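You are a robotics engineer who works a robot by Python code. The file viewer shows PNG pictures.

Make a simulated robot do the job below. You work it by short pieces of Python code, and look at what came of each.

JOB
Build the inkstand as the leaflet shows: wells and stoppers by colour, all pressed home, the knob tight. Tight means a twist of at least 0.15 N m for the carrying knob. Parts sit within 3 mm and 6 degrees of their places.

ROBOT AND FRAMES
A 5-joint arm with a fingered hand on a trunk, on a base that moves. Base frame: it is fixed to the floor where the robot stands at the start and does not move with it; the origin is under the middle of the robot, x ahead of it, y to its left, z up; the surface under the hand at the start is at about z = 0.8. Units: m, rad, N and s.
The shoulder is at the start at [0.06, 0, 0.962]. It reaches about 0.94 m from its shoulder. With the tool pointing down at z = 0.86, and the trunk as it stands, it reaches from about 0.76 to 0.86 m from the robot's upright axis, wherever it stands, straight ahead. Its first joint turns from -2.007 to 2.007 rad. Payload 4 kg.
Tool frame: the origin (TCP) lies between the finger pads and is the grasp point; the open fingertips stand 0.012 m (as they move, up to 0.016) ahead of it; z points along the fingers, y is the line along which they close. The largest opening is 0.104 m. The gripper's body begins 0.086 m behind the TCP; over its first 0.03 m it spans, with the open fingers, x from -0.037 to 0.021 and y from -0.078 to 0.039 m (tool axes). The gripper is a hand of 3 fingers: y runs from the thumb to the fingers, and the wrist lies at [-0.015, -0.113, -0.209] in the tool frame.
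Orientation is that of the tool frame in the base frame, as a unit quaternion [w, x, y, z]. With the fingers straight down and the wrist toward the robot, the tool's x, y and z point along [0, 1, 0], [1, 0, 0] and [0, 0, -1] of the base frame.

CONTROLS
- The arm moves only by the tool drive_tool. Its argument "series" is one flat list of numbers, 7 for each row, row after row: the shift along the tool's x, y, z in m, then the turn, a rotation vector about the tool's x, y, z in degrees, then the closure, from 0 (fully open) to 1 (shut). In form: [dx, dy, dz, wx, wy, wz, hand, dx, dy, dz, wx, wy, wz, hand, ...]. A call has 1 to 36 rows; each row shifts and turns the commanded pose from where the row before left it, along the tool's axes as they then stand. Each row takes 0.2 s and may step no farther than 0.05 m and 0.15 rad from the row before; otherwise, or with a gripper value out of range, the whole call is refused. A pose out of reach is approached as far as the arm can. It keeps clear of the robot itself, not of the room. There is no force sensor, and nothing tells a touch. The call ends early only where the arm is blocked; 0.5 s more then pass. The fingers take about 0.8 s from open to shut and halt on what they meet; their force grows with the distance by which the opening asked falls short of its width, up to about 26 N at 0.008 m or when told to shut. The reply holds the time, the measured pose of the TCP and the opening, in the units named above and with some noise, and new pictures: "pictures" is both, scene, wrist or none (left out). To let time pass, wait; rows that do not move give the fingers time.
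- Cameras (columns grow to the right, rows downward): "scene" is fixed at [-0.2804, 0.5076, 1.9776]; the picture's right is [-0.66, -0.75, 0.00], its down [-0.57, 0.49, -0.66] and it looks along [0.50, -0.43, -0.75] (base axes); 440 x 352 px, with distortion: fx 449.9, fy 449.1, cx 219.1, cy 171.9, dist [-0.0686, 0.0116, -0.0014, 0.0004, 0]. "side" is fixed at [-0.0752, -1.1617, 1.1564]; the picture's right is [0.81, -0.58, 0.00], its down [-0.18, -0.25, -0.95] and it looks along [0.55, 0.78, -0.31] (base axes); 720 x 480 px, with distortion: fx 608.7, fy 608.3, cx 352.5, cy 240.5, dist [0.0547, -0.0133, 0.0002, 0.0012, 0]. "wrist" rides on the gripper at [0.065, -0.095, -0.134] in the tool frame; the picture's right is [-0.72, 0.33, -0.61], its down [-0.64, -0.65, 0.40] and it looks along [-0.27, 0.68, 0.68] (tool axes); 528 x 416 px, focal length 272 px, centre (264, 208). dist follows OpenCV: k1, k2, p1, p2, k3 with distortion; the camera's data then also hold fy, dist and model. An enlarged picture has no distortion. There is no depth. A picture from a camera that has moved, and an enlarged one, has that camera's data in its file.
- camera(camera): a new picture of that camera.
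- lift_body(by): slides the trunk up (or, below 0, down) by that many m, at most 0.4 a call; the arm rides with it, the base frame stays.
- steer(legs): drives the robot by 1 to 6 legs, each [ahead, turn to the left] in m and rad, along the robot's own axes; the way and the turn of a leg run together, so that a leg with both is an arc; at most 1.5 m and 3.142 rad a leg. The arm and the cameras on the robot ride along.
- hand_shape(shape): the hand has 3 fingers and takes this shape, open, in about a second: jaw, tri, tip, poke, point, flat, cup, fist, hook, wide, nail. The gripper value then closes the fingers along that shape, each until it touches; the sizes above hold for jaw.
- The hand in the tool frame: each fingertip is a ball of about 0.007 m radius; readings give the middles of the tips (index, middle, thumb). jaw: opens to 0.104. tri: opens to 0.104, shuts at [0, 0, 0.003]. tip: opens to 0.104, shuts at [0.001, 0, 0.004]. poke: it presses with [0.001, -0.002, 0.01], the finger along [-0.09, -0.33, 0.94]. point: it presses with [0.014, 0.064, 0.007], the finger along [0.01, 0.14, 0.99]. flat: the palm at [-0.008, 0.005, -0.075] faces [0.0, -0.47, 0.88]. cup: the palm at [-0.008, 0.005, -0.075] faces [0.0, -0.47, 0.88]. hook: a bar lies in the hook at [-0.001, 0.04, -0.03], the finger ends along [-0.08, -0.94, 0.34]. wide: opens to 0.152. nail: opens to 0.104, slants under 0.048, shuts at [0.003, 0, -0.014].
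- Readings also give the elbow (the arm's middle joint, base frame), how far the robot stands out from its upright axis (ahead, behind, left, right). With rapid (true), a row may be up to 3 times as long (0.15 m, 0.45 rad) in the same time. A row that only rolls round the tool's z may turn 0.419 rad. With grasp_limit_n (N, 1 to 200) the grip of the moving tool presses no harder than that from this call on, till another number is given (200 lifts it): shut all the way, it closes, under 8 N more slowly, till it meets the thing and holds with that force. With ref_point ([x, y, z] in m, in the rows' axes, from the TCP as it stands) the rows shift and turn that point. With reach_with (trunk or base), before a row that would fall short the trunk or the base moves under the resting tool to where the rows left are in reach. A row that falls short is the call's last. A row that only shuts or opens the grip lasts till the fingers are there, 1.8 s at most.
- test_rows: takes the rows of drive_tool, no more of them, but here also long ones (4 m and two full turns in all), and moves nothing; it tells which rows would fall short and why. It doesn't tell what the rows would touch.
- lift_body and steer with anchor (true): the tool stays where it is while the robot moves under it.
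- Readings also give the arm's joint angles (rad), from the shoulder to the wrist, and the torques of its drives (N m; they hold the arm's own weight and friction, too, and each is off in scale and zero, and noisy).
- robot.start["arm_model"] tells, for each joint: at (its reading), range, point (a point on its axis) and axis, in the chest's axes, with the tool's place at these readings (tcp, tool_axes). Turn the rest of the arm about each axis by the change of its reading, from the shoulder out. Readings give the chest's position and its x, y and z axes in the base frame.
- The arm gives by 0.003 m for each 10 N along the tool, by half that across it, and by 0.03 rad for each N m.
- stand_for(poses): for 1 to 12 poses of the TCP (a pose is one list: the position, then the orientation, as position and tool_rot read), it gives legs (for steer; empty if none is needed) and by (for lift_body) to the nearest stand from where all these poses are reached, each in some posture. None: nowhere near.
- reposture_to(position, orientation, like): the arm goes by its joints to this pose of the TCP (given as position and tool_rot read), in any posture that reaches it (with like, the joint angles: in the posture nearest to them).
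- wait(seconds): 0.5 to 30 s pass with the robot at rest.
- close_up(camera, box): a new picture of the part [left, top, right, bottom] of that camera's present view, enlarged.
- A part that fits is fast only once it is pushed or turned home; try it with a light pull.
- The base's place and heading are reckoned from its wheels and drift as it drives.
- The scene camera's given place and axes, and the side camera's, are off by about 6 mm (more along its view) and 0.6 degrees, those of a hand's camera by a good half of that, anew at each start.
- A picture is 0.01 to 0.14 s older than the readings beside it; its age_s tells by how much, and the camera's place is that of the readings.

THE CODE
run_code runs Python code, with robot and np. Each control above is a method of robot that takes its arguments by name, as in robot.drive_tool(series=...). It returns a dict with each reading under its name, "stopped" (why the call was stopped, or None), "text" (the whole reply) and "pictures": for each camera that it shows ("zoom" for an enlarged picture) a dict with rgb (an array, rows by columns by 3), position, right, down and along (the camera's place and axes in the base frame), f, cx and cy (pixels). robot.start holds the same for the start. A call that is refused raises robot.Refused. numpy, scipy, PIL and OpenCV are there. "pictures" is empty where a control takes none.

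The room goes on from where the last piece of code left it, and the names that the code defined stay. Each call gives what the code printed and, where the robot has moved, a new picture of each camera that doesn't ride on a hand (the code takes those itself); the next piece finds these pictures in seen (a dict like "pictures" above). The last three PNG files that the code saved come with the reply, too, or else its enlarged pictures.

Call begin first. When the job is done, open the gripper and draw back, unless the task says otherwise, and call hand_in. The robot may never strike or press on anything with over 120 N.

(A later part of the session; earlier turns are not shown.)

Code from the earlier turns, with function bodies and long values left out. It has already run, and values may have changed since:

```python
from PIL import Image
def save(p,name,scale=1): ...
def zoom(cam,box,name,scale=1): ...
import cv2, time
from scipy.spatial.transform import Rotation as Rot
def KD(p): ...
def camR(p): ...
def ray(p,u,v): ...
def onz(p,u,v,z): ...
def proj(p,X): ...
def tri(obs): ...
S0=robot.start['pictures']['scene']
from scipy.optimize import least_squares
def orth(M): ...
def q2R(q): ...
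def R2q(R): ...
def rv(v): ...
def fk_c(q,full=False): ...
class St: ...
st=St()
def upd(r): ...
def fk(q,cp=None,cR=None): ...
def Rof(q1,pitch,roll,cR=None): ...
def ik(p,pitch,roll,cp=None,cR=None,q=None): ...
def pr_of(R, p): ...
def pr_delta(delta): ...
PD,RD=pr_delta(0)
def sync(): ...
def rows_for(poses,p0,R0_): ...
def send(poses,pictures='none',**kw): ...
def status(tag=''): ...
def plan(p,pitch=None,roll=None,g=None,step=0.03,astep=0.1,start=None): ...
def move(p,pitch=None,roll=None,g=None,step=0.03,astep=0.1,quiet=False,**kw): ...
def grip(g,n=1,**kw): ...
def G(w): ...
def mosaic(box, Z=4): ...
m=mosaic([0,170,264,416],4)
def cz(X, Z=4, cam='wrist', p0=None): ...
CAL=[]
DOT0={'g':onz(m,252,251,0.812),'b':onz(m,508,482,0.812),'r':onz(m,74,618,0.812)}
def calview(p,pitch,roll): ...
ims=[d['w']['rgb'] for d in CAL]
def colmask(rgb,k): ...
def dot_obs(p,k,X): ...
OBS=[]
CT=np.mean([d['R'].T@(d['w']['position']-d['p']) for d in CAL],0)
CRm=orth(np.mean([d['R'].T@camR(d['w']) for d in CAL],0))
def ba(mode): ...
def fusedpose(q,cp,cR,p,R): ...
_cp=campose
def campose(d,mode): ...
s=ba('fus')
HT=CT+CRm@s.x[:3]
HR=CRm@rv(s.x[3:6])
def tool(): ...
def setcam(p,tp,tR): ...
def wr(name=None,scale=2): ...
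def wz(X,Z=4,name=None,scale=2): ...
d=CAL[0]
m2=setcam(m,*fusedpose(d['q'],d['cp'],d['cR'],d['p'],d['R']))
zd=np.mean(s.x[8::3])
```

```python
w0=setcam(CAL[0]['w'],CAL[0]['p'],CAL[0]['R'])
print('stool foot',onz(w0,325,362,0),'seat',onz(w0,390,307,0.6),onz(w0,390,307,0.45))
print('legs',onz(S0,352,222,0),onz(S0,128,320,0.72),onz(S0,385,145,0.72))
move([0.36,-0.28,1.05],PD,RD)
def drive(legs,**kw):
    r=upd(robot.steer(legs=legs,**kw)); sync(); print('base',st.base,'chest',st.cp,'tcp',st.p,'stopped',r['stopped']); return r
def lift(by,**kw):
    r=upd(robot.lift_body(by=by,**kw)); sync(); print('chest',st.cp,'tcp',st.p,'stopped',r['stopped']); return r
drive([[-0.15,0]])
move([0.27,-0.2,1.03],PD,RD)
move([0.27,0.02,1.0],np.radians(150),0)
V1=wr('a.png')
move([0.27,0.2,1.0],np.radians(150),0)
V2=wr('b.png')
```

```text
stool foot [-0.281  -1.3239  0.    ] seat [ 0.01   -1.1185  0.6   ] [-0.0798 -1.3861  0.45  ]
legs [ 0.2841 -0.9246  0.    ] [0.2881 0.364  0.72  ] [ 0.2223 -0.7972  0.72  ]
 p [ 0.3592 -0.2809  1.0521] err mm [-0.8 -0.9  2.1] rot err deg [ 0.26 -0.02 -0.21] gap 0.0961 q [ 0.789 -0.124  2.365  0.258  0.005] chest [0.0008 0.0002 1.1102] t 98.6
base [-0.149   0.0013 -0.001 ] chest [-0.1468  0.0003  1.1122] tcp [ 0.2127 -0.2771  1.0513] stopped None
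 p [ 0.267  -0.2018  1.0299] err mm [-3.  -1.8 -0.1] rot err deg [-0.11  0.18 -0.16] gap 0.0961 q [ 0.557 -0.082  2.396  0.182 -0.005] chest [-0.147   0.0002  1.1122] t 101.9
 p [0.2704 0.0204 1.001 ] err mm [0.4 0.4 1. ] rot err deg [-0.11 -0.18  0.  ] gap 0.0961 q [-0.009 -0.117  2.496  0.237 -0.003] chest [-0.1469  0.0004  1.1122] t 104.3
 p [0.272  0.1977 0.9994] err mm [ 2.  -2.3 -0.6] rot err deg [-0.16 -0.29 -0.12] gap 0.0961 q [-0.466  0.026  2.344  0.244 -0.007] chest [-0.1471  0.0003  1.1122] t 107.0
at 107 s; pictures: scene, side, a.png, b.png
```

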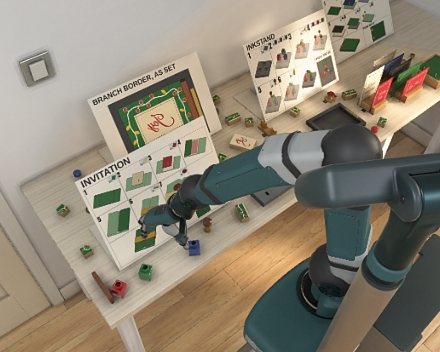

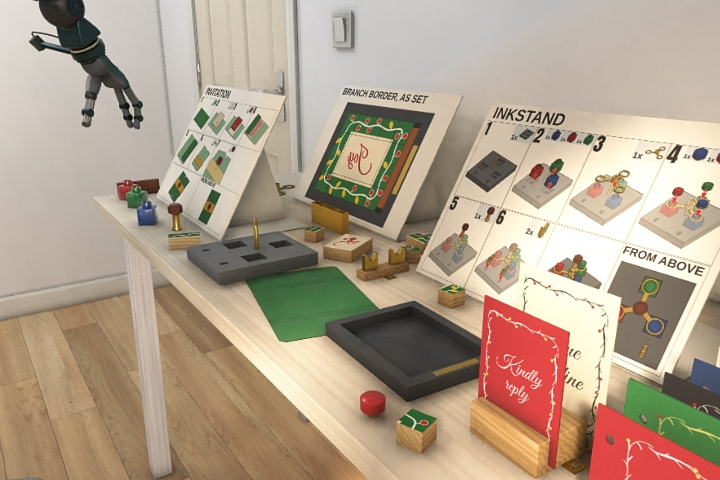

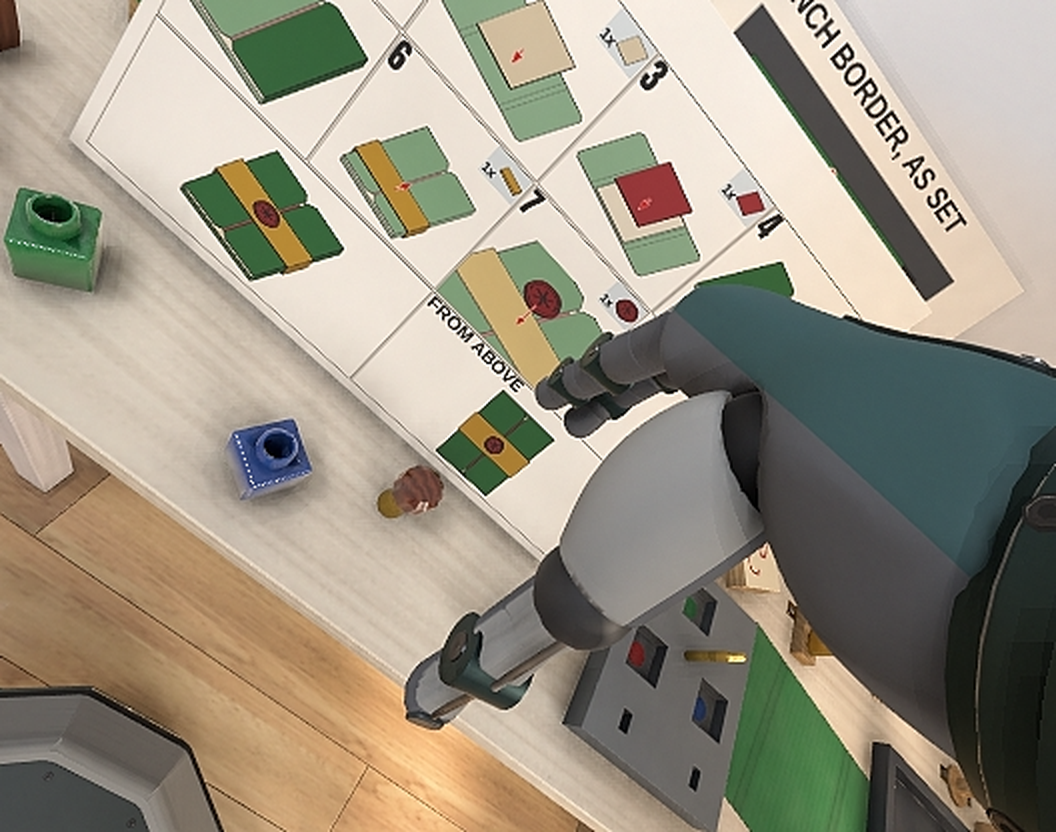

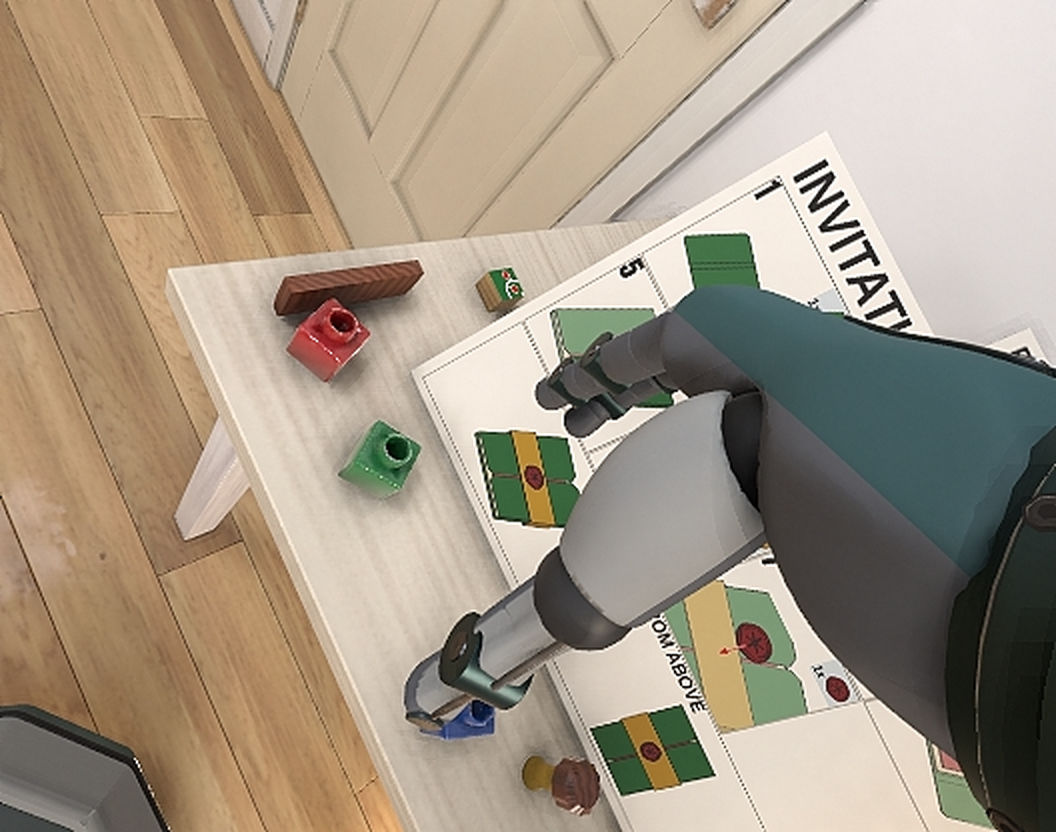

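```python
def settle(t=0.5): upd(robot.wait(seconds=t))
def montage(ps,name,cols=2,scale=1.0):
    ims=[np.asarray(p['rgb'] if isinstance(p,dict) else p).astype(np.uint8) for p in ps]
    h=max(i.shape[0] for i in ims); w=max(i.shape[1] for i in ims); rows=(len(ims)+cols-1)//cols
    out=np.zeros((rows*h,cols*w,3),np.uint8)
    for k,i in enumerate(ims): out[(k//cols)*h:(k//cols)*h+i.shape[0],(k%cols)*w:(k%cols)*w+i.shape[1]]=i
    save({'rgb':out},name,scale)
settle(); status()
WP={'r':tri([(V2,341/2,322/2),(S0,40+397/5,160+652/5)])[0],'g':tri([(V2,396/2,449/2),(V1,53/2,208/2)])[0],'b':tri([(V2,478/2,713/2),(V1,279/2,444/2)])[0],'k':tri([(V2,583/2,787/2),(V1,424/2,486/2)])[0]}
print(WP)
WV={k:[] for k in 'rgbk'}
for k in 'rg': WV[k].append(wz(WP[k]-[0,0,0.02],6))
move([0.30,0.27,0.93],np.radians(150),0); settle(); status()
for k in 'rg': WV[k].append(wz(WP[k]-[0,0,0.02],5))
move([0.28,0.10,0.93],np.radians(150),0); settle(); status()
for k in 'gbk': WV[k].append(wz(WP[k]-[0,0,0.02],5))
move([0.27,-0.02,0.95],np.radians(148),0); settle(); status()
for k in 'bk': WV[k].append(wz(WP[k]-[0,0,0.02],5))
montage(WV['r']+WV['g'][:2],'a.png'); montage(WV['g'][2:]+WV['b']+WV['k'][1:],'b.png')
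```

```text
p [0.27   0.1972 1.001 ] err mm [ 0.  -2.8  1. ] rot err deg [-0.16 -0.29 -0.12] gap 0.0961 q [-0.468  0.026  2.344  0.243 -0.005] chest [-0.147   0.0004  1.1122] t 109.8
{'r': array([0.3384, 0.3444, 0.8159]), 'g': array([0.3199, 0.2467, 0.8501]), 'b': array([0.2918, 0.0934, 0.8528]), 'k': array([0.3278, 0.0153, 0.8511])}
 p [0.2993 0.2691 0.932 ] err mm [-0.7 -0.9  2. ] rot err deg [-0.04 -0.25  0.06] gap 0.0961 q [-0.574  0.33   2.189  0.096 -0.002] chest [-0.1471  0.0002  1.1122] t 111.6
 p [0.2989 0.2695 0.9321] err mm [-1.1 -0.5  2.1] rot err deg [ 0.12 -0.2   0.05] gap 0.0961 q [-0.574  0.33   2.19   0.096 -0.002] chest [-0.147   0.0004  1.1122] t 112.3
 p [0.2805 0.0951 0.9291] err mm [ 0.5 -4.9 -0.9] rot err deg [-0.36 -0.02 -0.26] gap 0.0961 q [-0.213  0.141  2.485 -0.007 -0.009] chest [-0.147   0.0003  1.1122] t 115.1
 p [0.2805 0.0951 0.9291] err mm [ 0.5 -4.9 -0.9] rot err deg [-0.36 -0.02 -0.26] gap 0.0961 q [-0.213  0.141  2.485 -0.007 -0.009] chest [-0.147   0.0004  1.1122] t 115.7
Traceback (most recent call last):
  File "code14", line 18, in <module>
    move([0.27,-0.02,0.95],np.radians(148),0); settle(); status()
    ~~~~^^^^^^^^^^^^^^^^^^^^^^^^^^^^^^^^^^^^^
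  File "code7", line 66, in move
    poses,e=plan(p,pitch,roll,g,step,astep)
            ~~~~^^^^^^^^^^^^^^^^^^^^^^^^^^^
  File "code7", line 62, in plan
    if not ok: raise Exception(f'no ik at {pp} {q}')
               ^^^^^^^^^^^^^^^^^^^^^^^^^^^^^^^^^^^^^
Exception: no ik at [0.272 0.004 0.946] [ 0.0323  0.0403  2.5613 -0.0115  0.    ]
at 116 s; pictures: scene, side, 183_zoom.png, 184_zoom.png, 185_zoom.png
```

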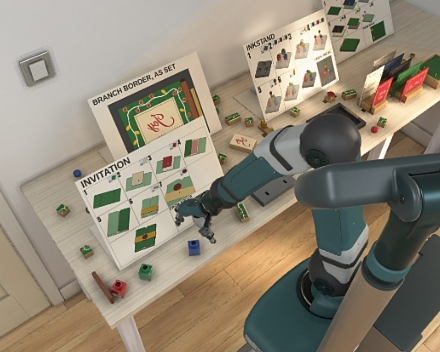

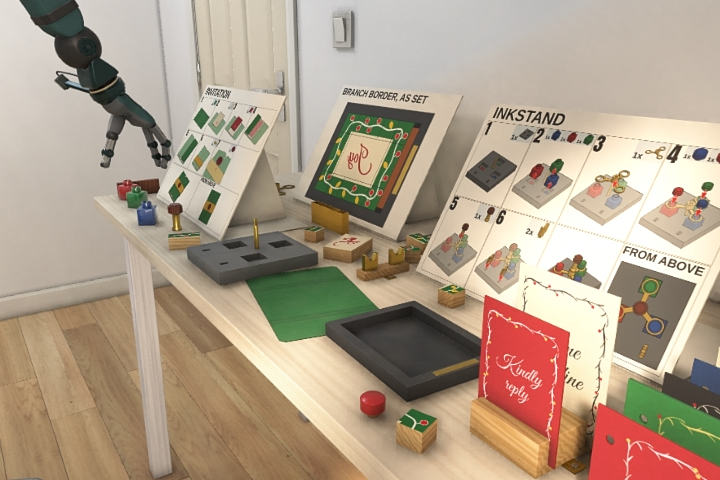

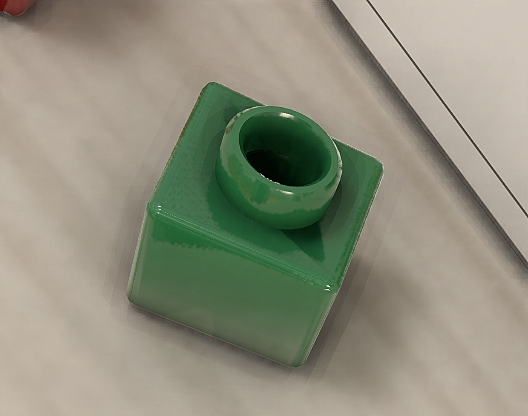

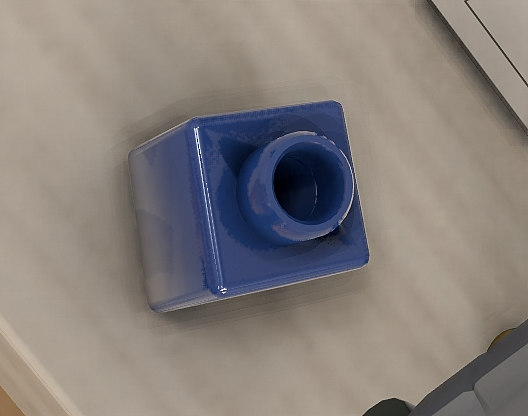

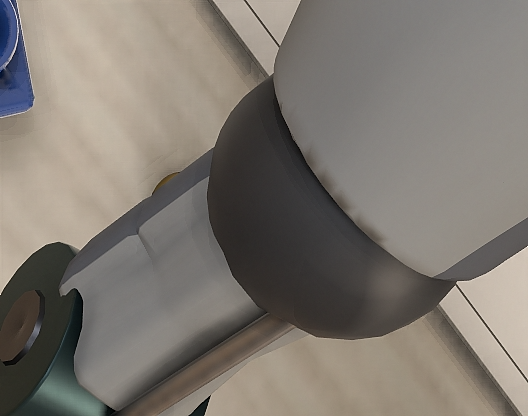

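```python
print(st.pc,st.p,fk(st.q)[0]); print([(st.pc+st.Rc@t).round(4) for t in st.tips]); print([(st.p+st.R@t).round(4) for t in st.tips])
r=robot.test_rows(series=[0,0,0,0,0,0,0]); print(r)
for d in np.eye(3):
    r=robot.test_rows(series=list(d*1.0)+[0,0,0,0]); print(r['text']); print([(st.pc+st.Rc@(t+d)).round(4) for t in st.tips])
```

```text
[0.28 0.1  0.93] [0.2805 0.0951 0.9291] [0.2802 0.095  0.9313]
[array([0.3343, 0.1184, 0.9199]), array([0.3388, 0.1025, 0.9192]), array([0.2222, 0.0864, 0.9349])]
[array([0.3348, 0.1132, 0.9189]), array([0.3394, 0.0973, 0.9183]), array([0.2227, 0.0818, 0.934 ])]
{'stopped': None, 'text': 'every row is in reach\nfingertips at the last pose, as now bent (base frame): [[0.334, 0.117, 0.92], [0.339, 0.101, 0.919], [0.222, 0.085, 0.935]]', 'every row is in reach': '', 'fingertips at the last pose, as now bent (base frame)': [[0.334, 0.117, 0.92], [0.339, 0.101, 0.919], [0.222, 0.085, 0.935]], 'pictures': {}}
would fall short: row 1 (row 1: the arm can't take that pose from this posture; short by 0.982 m and 0.017 rad; no clear posture reaches the last pose from here; with reach_with the robot looks for a place from which the rows are in reach)
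fingertips at the last pose, as now bent (base frame): [[0.111, 1.092, 0.92], [0.115, 1.075, 0.918], [-0.001, 1.06, 0.935]]
[array([0.1111, 1.0932, 0.9197]), array([0.1157, 1.0773, 0.919 ]), array([-0.0009,  1.0611,  0.9347])]
would fall short: row 1 (row 1: the arm is stretched; short by 0.591 m and 0.0 rad; no clear posture reaches the last pose from here; with reach_with the robot looks for a place from which the rows are in reach)
fingertips at the last pose, as now bent (base frame): [[1.302, 0.339, 0.8], [1.306, 0.322, 0.799], [1.19, 0.307, 0.815]]
[array([1.3018, 0.3399, 0.798 ]), array([1.3064, 0.324 , 0.7973]), array([1.1898, 0.3079, 0.813 ])]
would fall short: row 1 (row 1: the arm would meet the robot's body; short by 0.319 m and 0.0 rad; no clear posture reaches the last pose from here; with reach_with the robot looks for a place from which the rows are in reach)
fingertips at the last pose, as now bent (base frame): [[0.217, 0.09, -0.073], [0.221, 0.073, -0.074], [0.105, 0.058, -0.058]]
[array([ 0.2155,  0.091 , -0.0727]), array([ 0.2201,  0.0751, -0.0734]), array([ 0.1035,  0.059 , -0.0577])]
at 119 s; pictures: scene, side
```

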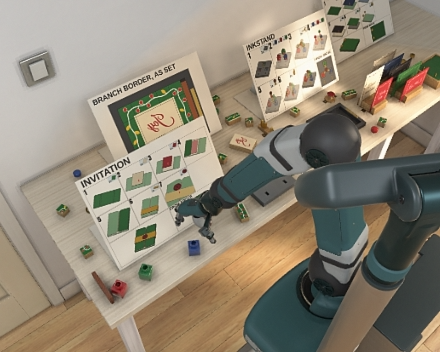

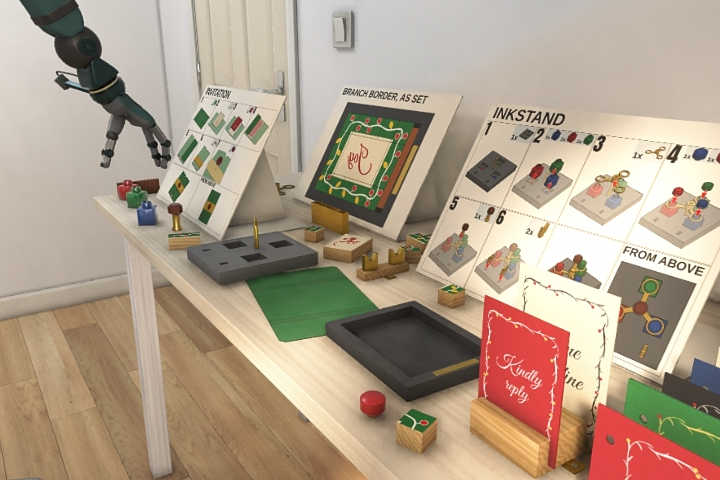

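```python
KEY='fingertips at the last pose, as now bent (base frame)'
def sync_cmd(verbose=False):
    ds=[np.zeros(3),np.array([1.2003,0.0004,0.0007]),np.array([-1.2,0.0001,0.0003]),np.array([0.0006,1.2002,0.0001]),np.array([0.0002,-1.2005,0.0005]),np.array([0.0004,0.0007,-0.0002])]
    A=[];B=[]
    for d in ds:
        r=robot.test_rows(series=[float(v) for v in d]+[0,0,0,float(st.g)])
        for t,w in zip(st.tips,r[KEY]): A.append(t+d);B.append(w)
    A=np.array(A);B=np.array(B); a=A.mean(0);b=B.mean(0)
    R=orth((B-b).T@(A-a)) if False else Rot.align_vectors(B-b,A-a)[0].as_matrix()
    p=b-R@a
    if verbose: print('cmd offset mm',(p-st.pc)*1e3,'deg',np.degrees(Rot.from_matrix(R@st.Rc.T).as_rotvec()))
    st.pc,st.Rc=p,R
def status(tag=''):
    tp,tR=tool()
    print(tag,'tool',tp,'err mm',np.round((tp-st.pc)*1000,1),'rot',np.round(np.degrees(Rot.from_matrix(tR@st.Rc.T).as_rotvec()),2),'gap',st.gap,'q',st.q,'tau',st.tau,'t',st.r['clock'])
t=time.time(); sync_cmd(True); print(time.time()-t)
p0=np.array([0.28,0.1,0.93])
move(p0); move(p0); 
for dy in [0.001,0.002,0.003,0.004,0.003,0.002,0.001,0]:
    move(p0+[0,dy,0])
for dx in [0.001,0.002,0.003,0.002,0.001,0]:
    move(p0+[dx,0,0])
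sync_cmd(True)
```

```text
cmd offset mm [-0.2382 -1.4069  0.1915] deg [ 0.0022 -0.0991  0.013 ]
3.655524253845215
 tool [0.2798 0.0972 0.9305] err mm [-0.2 -2.8  0.5] rot [-0.13  0.1  -0.15] gap 0.0961 q [-0.218  0.143  2.484 -0.007 -0.005] tau [-1.03 -7.78 -5.26 -0.53 -0.09] t 122.4
 tool [0.2798 0.0972 0.9305] err mm [-0.2 -2.8  0.5] rot [-0.13  0.1  -0.16] gap 0.0961 q [-0.218  0.143  2.484 -0.007 -0.005] tau [-0.61 -8.51 -4.64 -0.6  -0.19] t 122.8
 tool [0.2805 0.099  0.9306] err mm [ 0.5 -2.   0.6] rot [-0.05  0.1  -0.21] gap 0.0961 q [-0.222  0.145  2.482 -0.007 -0.002] tau [-1.   -7.82 -5.3  -0.53 -0.08] t 123.5
 tool [0.2798 0.1009 0.9304] err mm [-0.2 -1.1  0.4] rot [-0.16  0.06  0.05] gap 0.0961 q [-0.227  0.145  2.482 -0.007 -0.005] tau [ 0.07 -7.47 -5.05 -0.54 -0.17] t 124.1
 tool [0.2806 0.1018 0.9302] err mm [ 0.6 -1.2  0.2] rot [-0.1   0.06 -0.08] gap 0.0961 q [-0.229  0.148  2.478 -0.007 -0.003] tau [-0.88 -8.44 -4.9  -0.56 -0.12] t 124.9
 tool [0.2805 0.1033 0.9302] err mm [ 0.5 -0.7  0.2] rot [-0.02  0.01 -0.11] gap 0.0961 q [-0.232  0.147  2.478 -0.007 -0.002] tau [-0.58 -7.77 -5.27 -0.54 -0.08] t 125.5
 tool [0.28   0.1016 0.93  ] err mm [-0.  -1.4  0. ] rot [-0.08  0.08 -0.05] gap 0.0961 q [-0.229  0.147  2.48  -0.007 -0.003] tau [-0.34 -8.53 -4.45 -0.52 -0.1 ] t 126.1
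 tool [0.28   0.1016 0.93  ] err mm [-0.  -0.4  0. ] rot [-0.08  0.08  0.09] gap 0.0961 q [-0.229  0.147  2.48  -0.007 -0.003] tau [-0.46 -8.24 -4.98 -0.45 -0.07] t 126.5
 tool [0.2796 0.099  0.9312] err mm [-0.4 -2.   1.2] rot [-0.18  0.    0.13] gap 0.0961 q [-0.223  0.141  2.482 -0.005 -0.007] tau [-0.11 -8.44 -4.46 -0.55 -0.12] t 127.1
 tool [0.2813 0.0991 0.9313] err mm [ 1.3 -0.9  1.3] rot [-0.04  0.03 -0.1 ] gap 0.0961 q [-0.222  0.143  2.48  -0.005 -0.002] tau [ 0.03 -7.89 -5.02 -0.46 -0.12] t 127.6
 tool [0.2816 0.098  0.9312] err mm [ 0.6 -2.   1.2] rot [-0.09  0.   -0.14] gap 0.0961 q [-0.22   0.145  2.478 -0.005 -0.003] tau [-0.4  -7.86 -4.78 -0.53 -0.15] t 128.2
 tool [0.2826 0.0983 0.9308] err mm [ 0.6 -1.7  0.8] rot [-0.11  0.1  -0.19] gap 0.0961 q [-0.218  0.148  2.475 -0.003 -0.003] tau [-0.06 -7.88 -4.56 -0.4  -0.13] t 128.7
 tool [0.2827 0.0983 0.9308] err mm [-0.3 -1.7  0.8] rot [-0.11  0.09 -0.14] gap 0.0961 q [-0.218  0.148  2.475 -0.003 -0.003] tau [-0.47 -8.5  -4.99 -0.57 -0.06] t 129.1
 tool [0.2819 0.0991 0.9307] err mm [-0.1 -0.9  0.7] rot [-0.08  0.05  0.  ] gap 0.0961 q [-0.222  0.147  2.477 -0.005 -0.002] tau [-0.59 -8.67 -4.75 -0.54 -0.07] t 129.9
 tool [0.2816 0.0982 0.9307] err mm [ 0.6 -1.8  0.7] rot [-0.11  0.09 -0.08] gap 0.0961 q [-0.22   0.147  2.478 -0.005 -0.003] tau [-0.15 -8.77 -4.65 -0.56 -0.12] t 130.5
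 tool [0.2806 0.0989 0.9307] err mm [ 0.6 -1.1  0.7] rot [-0.09  0.1  -0.08] gap 0.0961 q [-0.222  0.145  2.48  -0.005 -0.002] tau [-0.26 -8.23 -4.82 -0.52 -0.08] t 131.2
cmd offset mm [0.0491 0.0424 0.0588] deg [-0.0048  0.0052 -0.0144]
at 132 s; pictures: scene, side
```

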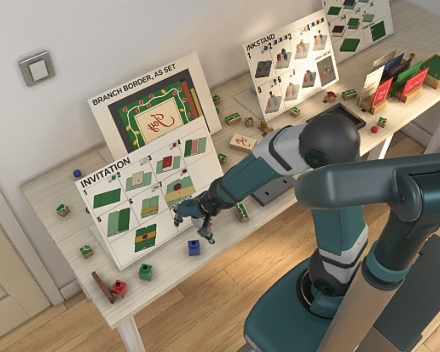

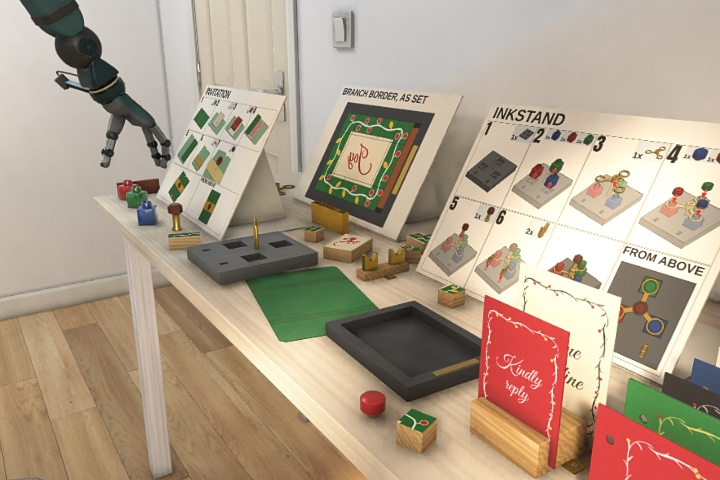

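```python
from scipy.ndimage import map_coordinates, gaussian_filter
def Rz(a): return rv([0,0,a])
def pj(p,X):
    if 'dist' in p: return proj(p,X)
    Y=(np.atleast_2d(X)-p['position'])@np.array([p['right'],p['down'],p['along']]).T
    return np.c_[p['cx']+p['f']*Y[:,0]/Y[:,2],p['cy']+p['f']*Y[:,1]/Y[:,2]]
def seg(a,b,n=10,m=0.12):
    a=np.array(a,float);b=np.array(b,float); s=np.linspace(m,1-m,n)[:,None]; T=(b-a)/np.linalg.norm(b-a)
    return a+(b-a)*s,np.tile(T,(n,1))
def circ(c,r,n=24,a0=0,a1=2*np.pi,R=np.eye(3)):
    a=a0+(a1-a0)*(np.arange(n)+0.5)/n
    return np.array(c)+r*np.c_[np.cos(a),np.sin(a),0*a]@R.T,np.c_[-np.sin(a),np.cos(a),0*a]@R.T
def cylsil(a,b,r,C,n=6,m=0.1,sides=(1,-1)):
    X,T=seg(a,b,n,m); out=[]
    D=C-X; D-=T*(D*T).sum(1)[:,None]; d=np.linalg.norm(D,axis=1)[:,None]; D/=d; N=np.cross(T,D); s=r/d
    for sg in sides: out.append((X+r*(D*s+sg*N*np.sqrt(1-s*s)),T))
    return cat(out)
def cat(L): return np.vstack([l[0] for l in L]),np.vstack([l[1] for l in L])
def rect(cx,cy,z,a,b,n=8,m=0.12,sides=(0,1,2,3)):
    P=[(cx+a/2,cy-b/2,z),(cx+a/2,cy+b/2,z),(cx-a/2,cy+b/2,z),(cx-a/2,cy-b/2,z)]
    return cat([seg(P[i],P[(i+1)%4],n,m) for i in sides])
def lab(p):
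    if '_lab' not in p:
        L=cv2.cvtColor(np.ascontiguousarray(np.asarray(p['rgb']).astype(np.uint8)),cv2.COLOR_RGB2LAB).astype(np.float32)
        p['_lab']=[gaussian_filter(L[...,k],0.8)*w for k,w in enumerate((1.0,2.0,2.0))]
    return p['_lab']
def search(p,uv,n,rng,thr=1.2,tsm=2):
    s=np.arange(-rng-1,rng+1.01,0.5); t=np.c_[-n[:,1],n[:,0]]
    g=0
    for ch in lab(p):
        acc=0
        for o in range(-tsm,tsm+1):
            P=uv[:,None,:]+n[:,None,:]*s[None,:,None]+t[:,None,:]*o
            acc=acc+map_coordinates(ch,[P[...,1],P[...,0]],order=1,mode='nearest')
        acc=acc/(2*tsm+1); g=g+((acc[:,4:]-acc[:,:-4])/2)**2
    g=np.sqrt(g); s=s[2:-2]; gw=g*np.exp(-0.5*(s/(rng*0.9))**2)
    k=gw.argmax(1); i=np.arange(len(k)); kk=np.clip(k,1,len(s)-2)
    a,b,c=g[i,kk-1],g[i,kk],g[i,kk+1]; off=np.clip(0.5*(a-c)/np.minimum(a-2*b+c,-1e-6),-1,1)
    H,W=p['rgb'].shape[:2]
    ok=(b>thr)&(k==kk)&(uv[:,0]>3)&(uv[:,0]<W-4)&(uv[:,1]>3)&(uv[:,1]<H-4)
    if p.get('mask') is not None:
        ok&=p['mask'][np.clip(uv[:,1].astype(int),0,H-1),np.clip(uv[:,0].astype(int),0,W-1)]==0
    return s[kk]+off*0.5,ok
def efit(model,x0,views,rngs=(14,8,4,3),prior=None,free=None,thr=1.2,verbose=True):
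    # model(x,view,x_topology)->(X,T)
    x=np.array(x0,float); free=list(range(len(x))) if free is None else list(free)
    for rng in rngs:
        xt=x.copy(); data=[]
        for p in views:
            X,T=model(x,p,xt); uv=pj(p,X); t=pj(p,X+T*1e-4)-uv; t/=np.linalg.norm(t,axis=1)[:,None]+1e-12; n=np.c_[t[:,1],-t[:,0]]
            d,ok=search(p,uv,n,rng,thr); data.append((uv+n*d[:,None],n,ok))
        def f(y):
            xx=x.copy(); xx[free]=y; res=[]
            for p,(e,n,ok) in zip(views,data):
                res.append((((pj(p,model(xx,p,xt)[0])-e)*n).sum(1))[ok])
            if prior is not None: res.append(np.atleast_1d(prior(xx)))
            return np.concatenate(res)
        s=least_squares(f,x[free],loss='cauchy',f_scale=max(0.7,rng/5),x_scale=1e-3,diff_step=None,max_nfev=40)
        x[free]=s.x
    inl=np.abs(s.fun)<1.5
    for p,dd in zip(views,data): p['_e']=dd
    try: sd=np.sqrt(np.diag(np.linalg.inv(s.jac[inl].T@s.jac[inl])))*np.sqrt(np.mean(s.fun[inl]**2))
    except Exception: sd=None
    if verbose: print('fit inl %d/%d rms %.2f'%(inl.sum(),len(inl),np.sqrt(np.mean(s.fun[inl]**2))),'sd*1e3',None if sd is None else np.round(sd*1e3,2))
    return x
def over(p,*XX,sc=1,edges=False):
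    im=np.ascontiguousarray(np.asarray(p['rgb']).astype(np.uint8))
    if sc!=1: im=cv2.resize(im,None,fx=sc,fy=sc,interpolation=cv2.INTER_CUBIC)
    cols=[(255,255,0),(0,255,255),(255,0,255),(255,128,0)]
    for X,c in zip(XX,cols):
        for u,v in pj(p,X):
            if abs(u)<5000 and abs(v)<5000: cv2.circle(im,(int(round(((u+.5)*sc-.5)*16)),int(round(((v+.5)*sc-.5)*16))),int(16*(1.0 if sc==1 else 1.3)),c,-1,cv2.LINE_AA,4)
    return im
def boxsil(half,rho,C,Ct,n=8,m=0.08,skip=None):
    # silhouette of a rounded box centred at origin; C camera centre in box frame, Ct for topology
    h=np.array(half)-rho; out=[]
    for ax in range(3):
        a,b=[k for k in range(3) if k!=ax]
        for sa in (1,-1):
            for sb in (1,-1):
                va=sa*Ct[a]>half[a]; vb=sb*Ct[b]>half[b]
                if va==vb: continue
                P0=np.zeros(3);P0[a]=sa*h[a];P0[b]=sb*h[b];P1=P0.copy();P0[ax]=-h[ax];P1[ax]=h[ax]
                X,T=seg(P0,P1,n,m); N=np.cross(T,X-C); N/=np.linalg.norm(N,axis=1)[:,None]
                o=np.zeros(3);o[a]=sa;o[b]=sb; N*=np.sign(N@o)[:,None]
                out.append((X+rho*N,T))
    return cat(out)
def well_local(dim,C,Ct):
    w,h,hn,rn,ri=dim
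    X,T=boxsil([w/2,w/2,h/2],0.0015,C-[0,0,h/2],Ct-[0,0,h/2]); X=X+[0,0,h/2]
    a=np.arctan2(Ct[1],Ct[0])
    return cat([(X,T),circ([0,0,h+hn],ri,10,a-1.2,a+1.2),circ([0,0,h+hn-0.0007],rn,10,a+np.pi-1.3,a+np.pi+1.3)])
def well_model(x,p,xt):
    R=Rz(x[3]);C=R.T@(p['position']-x[:3]);Ct=Rz(xt[3]).T@(p['position']-xt[:3])
    X,T=well_local(x[4:9],C,Ct); return X@R.T+x[:3],T@R.T
pg=WV['g'][2]; pb=WV['b'][0]
for p,C in [(pg,[(210,79),(386,162),(333,289),(148,207)]),(pb,[(194,119),(342,98),(372,264),(220,295)])]:
    P=np.array([onz(p,u,v,0.834) for u,v in C]); D=P-np.roll(P,1,0); print(P.mean(0),np.linalg.norm(D,axis=1),np.degrees(np.arctan2(D[:,1],D[:,0])))
print(onz(pg,125,303,0.8),onz(pg,302,368,0.8))
montage(WV['r']+WV['g'][:2],'a.png')
```

```text
[0.3225 0.2486 0.834 ] [0.0323 0.0332 0.0332 0.0326] [  34.5592  -54.7771 -146.4724  123.7052]
[0.2966 0.0928 0.834 ] [0.033  0.0323 0.0337 0.0324] [  56.2086  -32.5001 -123.4508  146.2283]
[0.299  0.2523 0.8   ] [0.319  0.2254 0.8   ]
at 132 s; pictures: a.png
```

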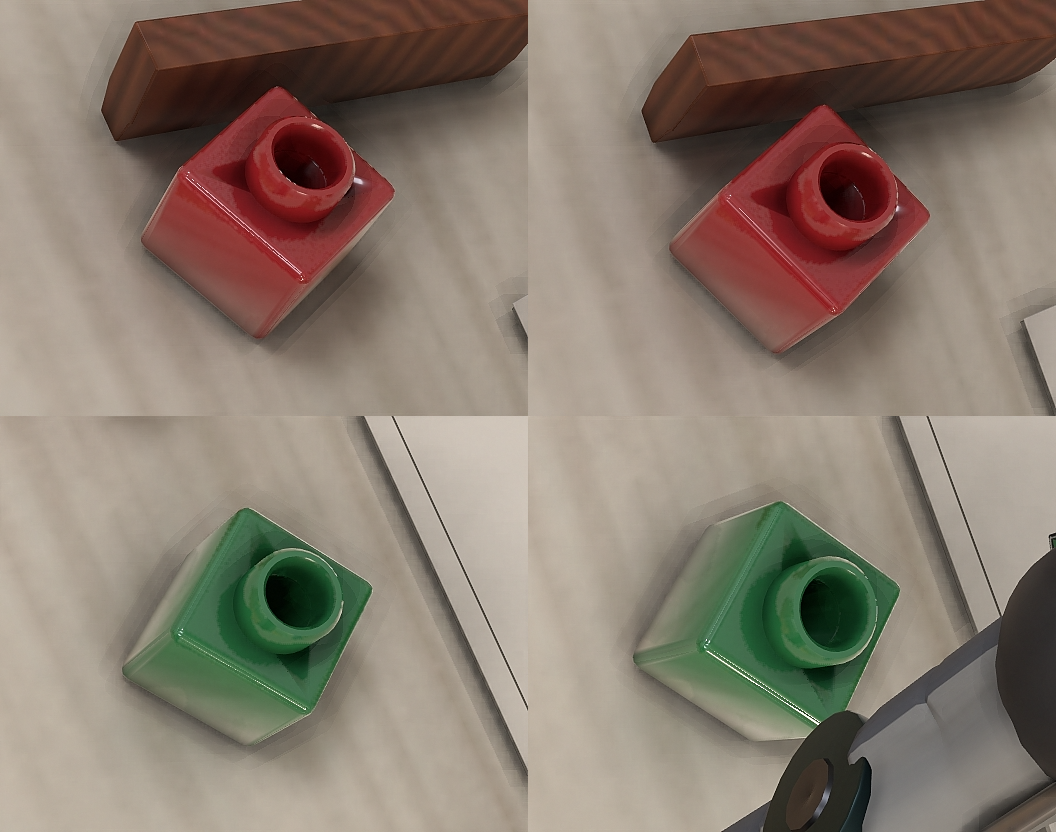

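```python
pr=WV['r'][1]; P=np.array([onz(pr,u-528,v,0.835) for u,v in [(722,196),(823,102),(932,215),(836,316)]]); D=P-np.roll(P,1,0); print(P.mean(0),np.degrees(np.arctan2(D[:,1],D[:,0])))
xg=efit(well_model,[0.3225,0.2486,0.8,np.radians(34.5),0.033,0.035,0.012,0.009,0.006],WV['g'],rngs=(12,8,5,3))
print(xg,np.degrees(xg[3]))
xr=efit(well_model,np.r_[P.mean(0)[:2],xg[2],np.arctan2(D[1,1],D[1,0])%(np.pi/2),xg[4:]],WV['r'],free=[0,1,3]); print(xr,np.degrees(xr[3]))
xb=efit(well_model,np.r_[0.2966,0.0928,xg[2],np.radians(56.5),xg[4:]],WV['b'],free=[0,1,3]); print(xb,np.degrees(xb[3]))
montage([over(p,well_model(x,p,x)[0]) for p,x in [(WV['g'][0],xg),(WV['g'][1],xg),(WV['g'][2],xg),(WV['r'][0],xr),(WV['r'][1],xr),(WV['b'][0],xb)]],'a.png')
def base_local(dim):
    pw,Rr,dep,sx,sy,sl,sw=dim
    L=[]
    for k in range(3):
        c=Rr*np.array([np.cos(k*2*np.pi/3),np.sin(k*2*np.pi/3)])
        L+=[rect(c[0],c[1],0,pw,pw,8),circ([c[0],c[1],-dep],0.0089,12)]
    for s_ in (1,-1): L.append(rect(sx,s_*sy,0,sl,sw,4,0.2))
    return cat(L)
def base_model(x,p,xt):
    X,T=base_local(x[4:11]); R=Rz(x[3]); return X@R.T+x[:3],T@R.T
xs=[]
for i in [0,4,8,9,10,16]:
    d=CAL[i]; tp,tR=fusedpose(d['q'],d['cp'],d['cR'],d['p'],d['R']); vs=[]
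    for k in 'rgb':
        v=setcam(d[k],tp,tR); vs.append(v)
    if i==0: vs=[m2]
    x=efit(base_model,[0.3684,-0.2543,0.823,np.radians(-2.4),0.0356,0.046,0.012,-0.0755,0.04,0.015,0.009],vs,rngs=(6,4,3),free=[0,1,2,3,4,6]+([7,8,9,10] if i==0 else []),thr=0.8); print(x,np.degrees(x[3])); xs.append(x)
save({'rgb':over(m2,base_model(xs[0],m2,0)[0])},'b.png')
```

```text
[0.3267 0.3336 0.835 ] [ 114.1891   27.0036  -64.0761 -154.1578]
fit inl 144/182 rms 0.60 sd*1e3 [0.07 0.03 0.16 2.41 0.05 0.16 0.19 0.09 0.09]
[0.3219 0.248  0.8001 0.6167 0.0335 0.035  0.0112 0.01   0.0073] 35.33252160137077
fit inl 88/122 rms 0.51 sd*1e3 [0.03 0.02 1.94]
[0.3268 0.3341 0.8001 0.4436 0.0335 0.035  0.0112 0.01   0.0073] 25.41434685720074
fit inl 63/68 rms 0.52 sd*1e3 [0.03 0.02 2.07]
[0.2958 0.0932 0.8001 0.9998 0.0335 0.035  0.0112 0.01   0.0073] 57.28620389521051
fit inl 153/153 rms 0.25 sd*1e3 [0.01 0.01 0.05 0.11 0.01 0.07 0.02 0.01 0.02 0.02]
[ 0.3683 -0.2542  0.8232 -0.0392  0.0354  0.046   0.0116 -0.0751  0.0399  0.0149  0.0088] -2.2464505481325685
fit inl 167/171 rms 0.30 sd*1e3 [0.01 0.01 0.07 0.21 0.02 0.16]
[ 0.3679 -0.2545  0.8237 -0.041   0.0354  0.046   0.012  -0.0755  0.04    0.015   0.009 ] -2.3484817690114603
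fit inl 139/139 rms 0.39 sd*1e3 [0.02 0.03 0.09 0.28 0.02 0.09]
[ 0.3685 -0.2542  0.8235 -0.0408  0.0355  0.046   0.0117 -0.0755  0.04    0.015   0.009 ] -2.3360896495656736
fit inl 179/186 rms 0.32 sd*1e3 [0.01 0.02 0.07 0.23 0.02 0.09]
[ 0.3683 -0.2548  0.8236 -0.0422  0.0355  0.046   0.012  -0.0755  0.04    0.015   0.009 ] -2.4163598451609976
fit inl 201/209 rms 0.27 sd*1e3 [0.01 0.01 0.06 0.17 0.01 0.1 ]
[ 0.368  -0.2543  0.823  -0.0412  0.0355  0.046   0.0122 -0.0755  0.04    0.015   0.009 ] -2.3598105428896385
fit inl 219/219 rms 0.35 sd*1e3 [0.01 0.02 0.08 0.23 0.02 0.11]
[ 0.3682 -0.254   0.8232 -0.0397  0.0355  0.046   0.0117 -0.0755  0.04    0.015   0.009 ] -2.275399643143333
at 132 s; pictures: a.png, b.png
```

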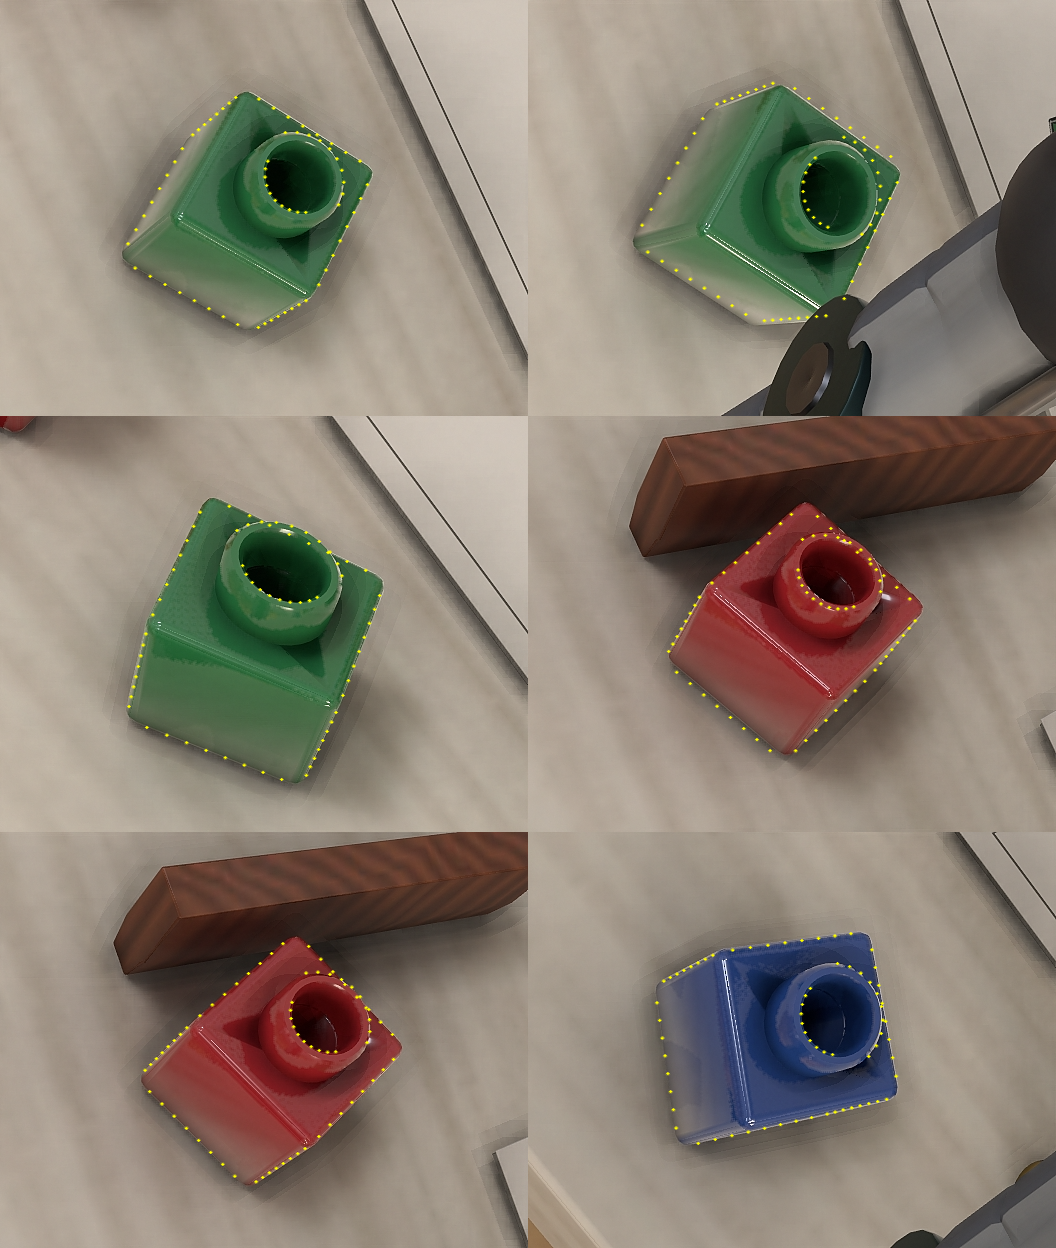

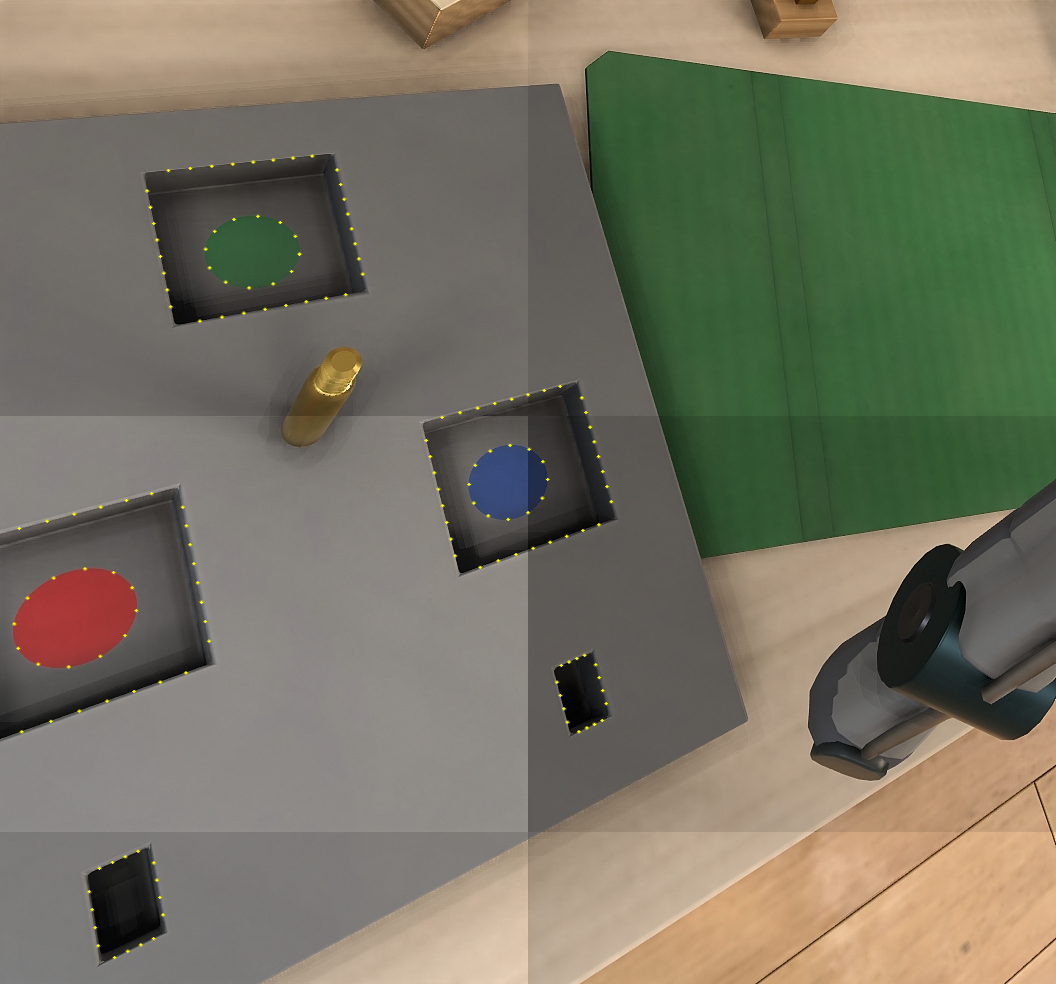

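```python
WDIM=xg[4:].copy(); BDIM=np.array([0.0355,0.046,0.012,-0.0752,0.04,0.015,0.009])
BASE=np.array([0.3682,-0.2543,0.8233,np.radians(-2.33)])
WELL={'g':xg[:4].copy(),'r':xr[:4].copy(),'b':xb[:4].copy()}
def shoulder(): return st.cp+st.cR@np.array([0.06,0,0])
def heading(R=None):
    R=st.Rc if R is None else R
    return np.arctan2(R[1,1],R[0,1])
def drive(legs,**kw):
    r=upd(robot.steer(legs=[[float(a),float(b)] for a,b in legs],**kw)); sync_cmd(); print('base',st.base,np.degrees(st.base[2]).round(1),'shoulder',shoulder(),'tcp',st.p,'stopped',r['stopped']); return r
def lift(by,**kw):
    r=upd(robot.lift_body(by=by,**kw)); sync_cmd(); print('chest',st.cp,'tcp',st.p,'stopped',r['stopped']); return r
def arc(psi,rad,z,pitch=None,roll=None,g=None):
    # swing about the shoulder axis to world direction psi
    S=shoulder(); d=st.pc-S; a0=np.arctan2(d[1],d[0]); r0=np.hypot(d[0],d[1]); z0=st.pc[2]
    h=st.base[2]; wrap=lambda a:(a+np.pi)%(2*np.pi)-np.pi
    a0=h+wrap(a0-h); a1=h+wrap(psi-h)
    pitch=st.pitch if pitch is None else pitch; roll=st.roll if roll is None else roll; g=st.g if g is None else g
    n=int(max(1,np.ceil((abs(a1-a0)+abs(pitch-st.pitch)+abs(roll-st.roll))/0.09),np.ceil((abs(a1-a0)*max(r0,rad)+abs(rad-r0)+abs(z-z0))/0.04)))
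    poses=[]
    for k in range(1,n+1):
        s=k/n; a=a0+(a1-a0)*s; rr=r0+(rad-r0)*s; pp=np.array([S[0]+rr*np.cos(a),S[1]+rr*np.sin(a),z0+(z-z0)*s])
        q,R,ok=ik(pp,st.pitch+(pitch-st.pitch)*s,st.roll+(roll-st.roll)*s)
        if not ok: raise Exception(f'no ik {pp} {q}')
        poses.append((pp,R,g))
    send(poses); st.pitch,st.roll=pitch,roll; status()
lift(0.08)
move([0.32,0.05,1.16],PD,RD)
drive([[0.05,0],[0,np.radians(-92.3)]])
arc(np.radians(-10),0.40,1.16)
print(st.r['stands out'])
wr('a.png');
```

```text
chest [-0.1476  0.0014  1.1891] tcp [0.2804 0.099  1.0101] stopped None
 tool [0.3203 0.05   1.1609] err mm [0.3 0.  0.9] rot [ 0.01 -0.22  0.04] gap 0.0961 q [-0.082 -0.175  2.318  0.349  0.   ] tau [ 0.06 -4.72 -7.26 -0.73 -0.11] t 138.2
base [-0.0961 -0.0005 -1.596 ] -91.4 shoulder [-0.0982 -0.0589  1.1896] tcp [-0.0627 -0.4679  1.1603] stopped None
 tool [ 0.2987 -0.1272  1.1592] err mm [ 3.   1.1 -0.8] rot [ 0.24  0.09 -0.1 ] gap 0.0961 q [-1.391 -0.194  2.339  0.353  0.007] tau [-0.95 -4.84 -7.26 -0.63  0.04] t 148.5
[0.286, 0.286, 0.474, 0.326]
at 149 s; pictures: scene, side, a.png
```

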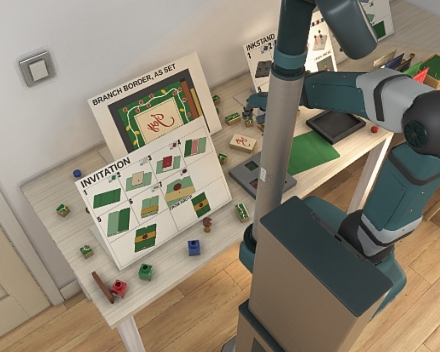

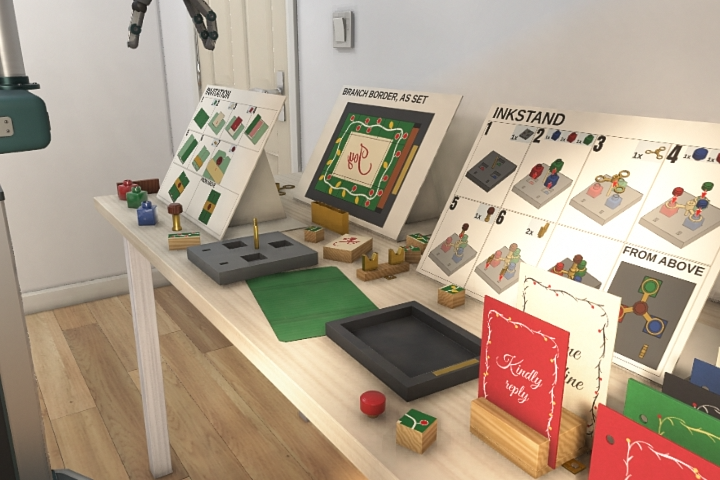

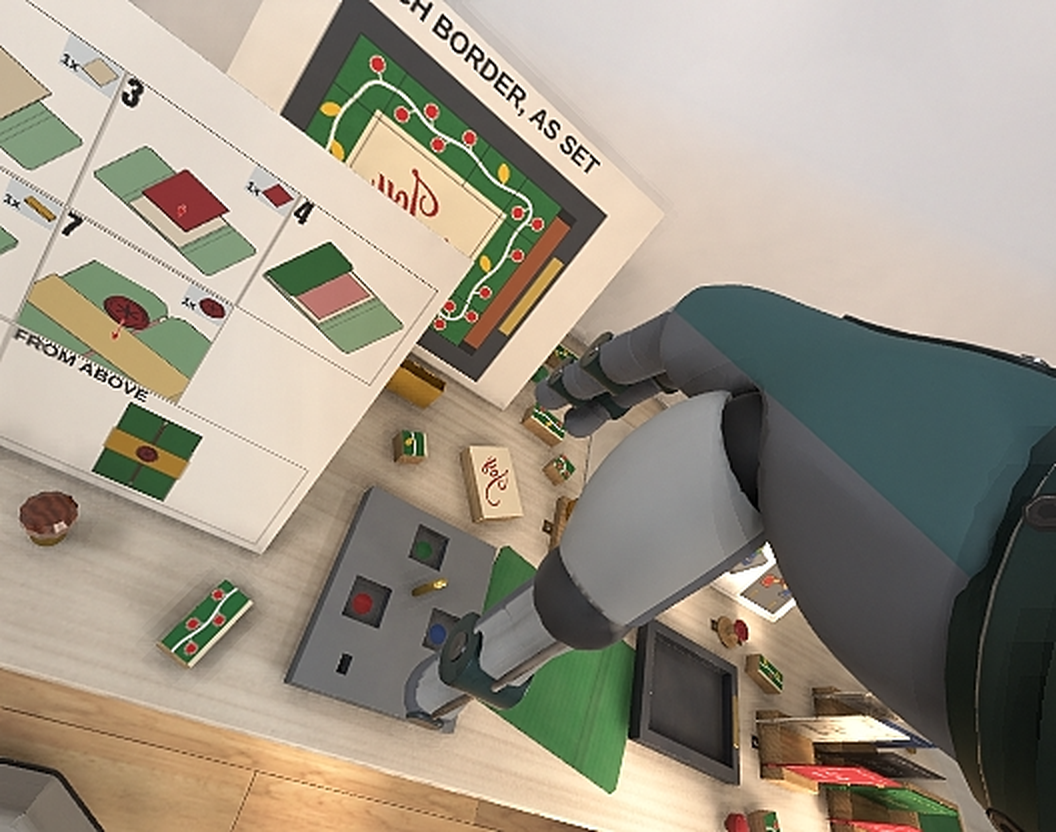

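```python
def stand_for_heading(P,psi):
    # distance to drive ahead so that the z-down tool at P has heading psi
    S=shoulder(); u=np.array([np.cos(st.base[2]),np.sin(st.base[2]),0])
    def f(d):
        q,R,ok=ik(P,PD,RD,cp=st.cp+u*d[0]); return [(heading(R)-psi+np.pi)%(2*np.pi)-np.pi]
    n=np.array([-np.sin(psi),np.cos(psi),0]); d0=(np.array(P)-S)@n/(u@n)
    return float(least_squares(f,[d0],diff_step=1e-3).x[0])
def blob(p,k,X,thr=0.07,minA=200):
    c=cv2.GaussianBlur(colmask(p['rgb'],k),(0,0),1.5)>thr
    n,lb,stt,cen=cv2.connectedComponentsWithStats(c.astype(np.uint8)); uv=pj(p,X)[0]
    cand=[(np.linalg.norm(cen[i]-uv),i) for i in range(1,n) if stt[i,4]>minA]
    i=min(cand)[1]; return cen[i],stt[i,4]
def locate_well(k,Z=5,coarse=True,name=None):
    x=np.r_[WELL[k],WDIM]
    if coarse:
        p=wz(x[:3]+[0,0,0.025],2.5); c,A=blob(p,k,x[:3]+[0,0,0.03],0.12 if k=='r' else 0.07); X=onz(p,*c,x[2]+0.028); print('coarse shift',X[:2]-x[:2],A); x[:2]=X[:2]
    p=wz(x[:3]+[0,0,0.022],Z)
    x=efit(well_model,x,[p],rngs=(25,16,10,6,3) if coarse else (10,6,3),free=[0,1,3]); print(k,x[:3],np.degrees(x[3])); WELL[k]=x[:4].copy()
    if name: save({'rgb':over(p,well_model(x,p,x)[0],sc=2)},name)
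    return p
d=stand_for_heading(WELL['b'][:3]+[0,0,0.04],np.radians(-30)); print(d)
drive([[d,0]])
upd(robot.hand_shape(shape='tri')); st.g=0
move(WELL['b'][:3]+[0,0,0.25],PD,RD,g=G(0.05))
move(WELL['b'][:3]+[0,0,0.10]); settle()
print(np.degrees(heading()),st.tips)
locate_well('b',name='a.png'); wr('b.png');
```

```text
-0.35688882315109427
base [-0.0847  0.3626 -1.599 ] -91.6 shoulder [-0.0883  0.3025  1.1895] tcp [0.3088 0.2334 1.158 ] stopped None
 tool [0.2955 0.0952 1.0502] err mm [-0.3  2.   0.1] rot [ 0.1  -0.04  0.08] gap 0.0495 q [-1.072  0.127  2.372 -0.002  0.003] tau [-0.28 -8.7  -5.05 -0.74 -0.11] t 157.2
 tool [0.2944 0.0935 0.9002] err mm [-1.3  0.3  0.1] rot [ 0.04  0.03 -0.05] gap 0.0496 q [-1.068  0.588  2.365 -0.457  0.   ] tau [ -0.73 -12.66  -2.59  -0.51  -0.12] t 159.6
-30.50939256342829 [[ 0.0085  0.0323  0.0044]
 [-0.0093  0.0315  0.0042]
 [-0.0003 -0.0333  0.004 ]]
coarse shift [-0.001   0.0791] 248
fit inl 14/16 rms 0.62 sd*1e3 [0.07 0.04 4.86]
b [0.2938 0.1724 0.8001] 41.60795227140699
at 160 s; pictures: scene, side, a.png, b.png
```

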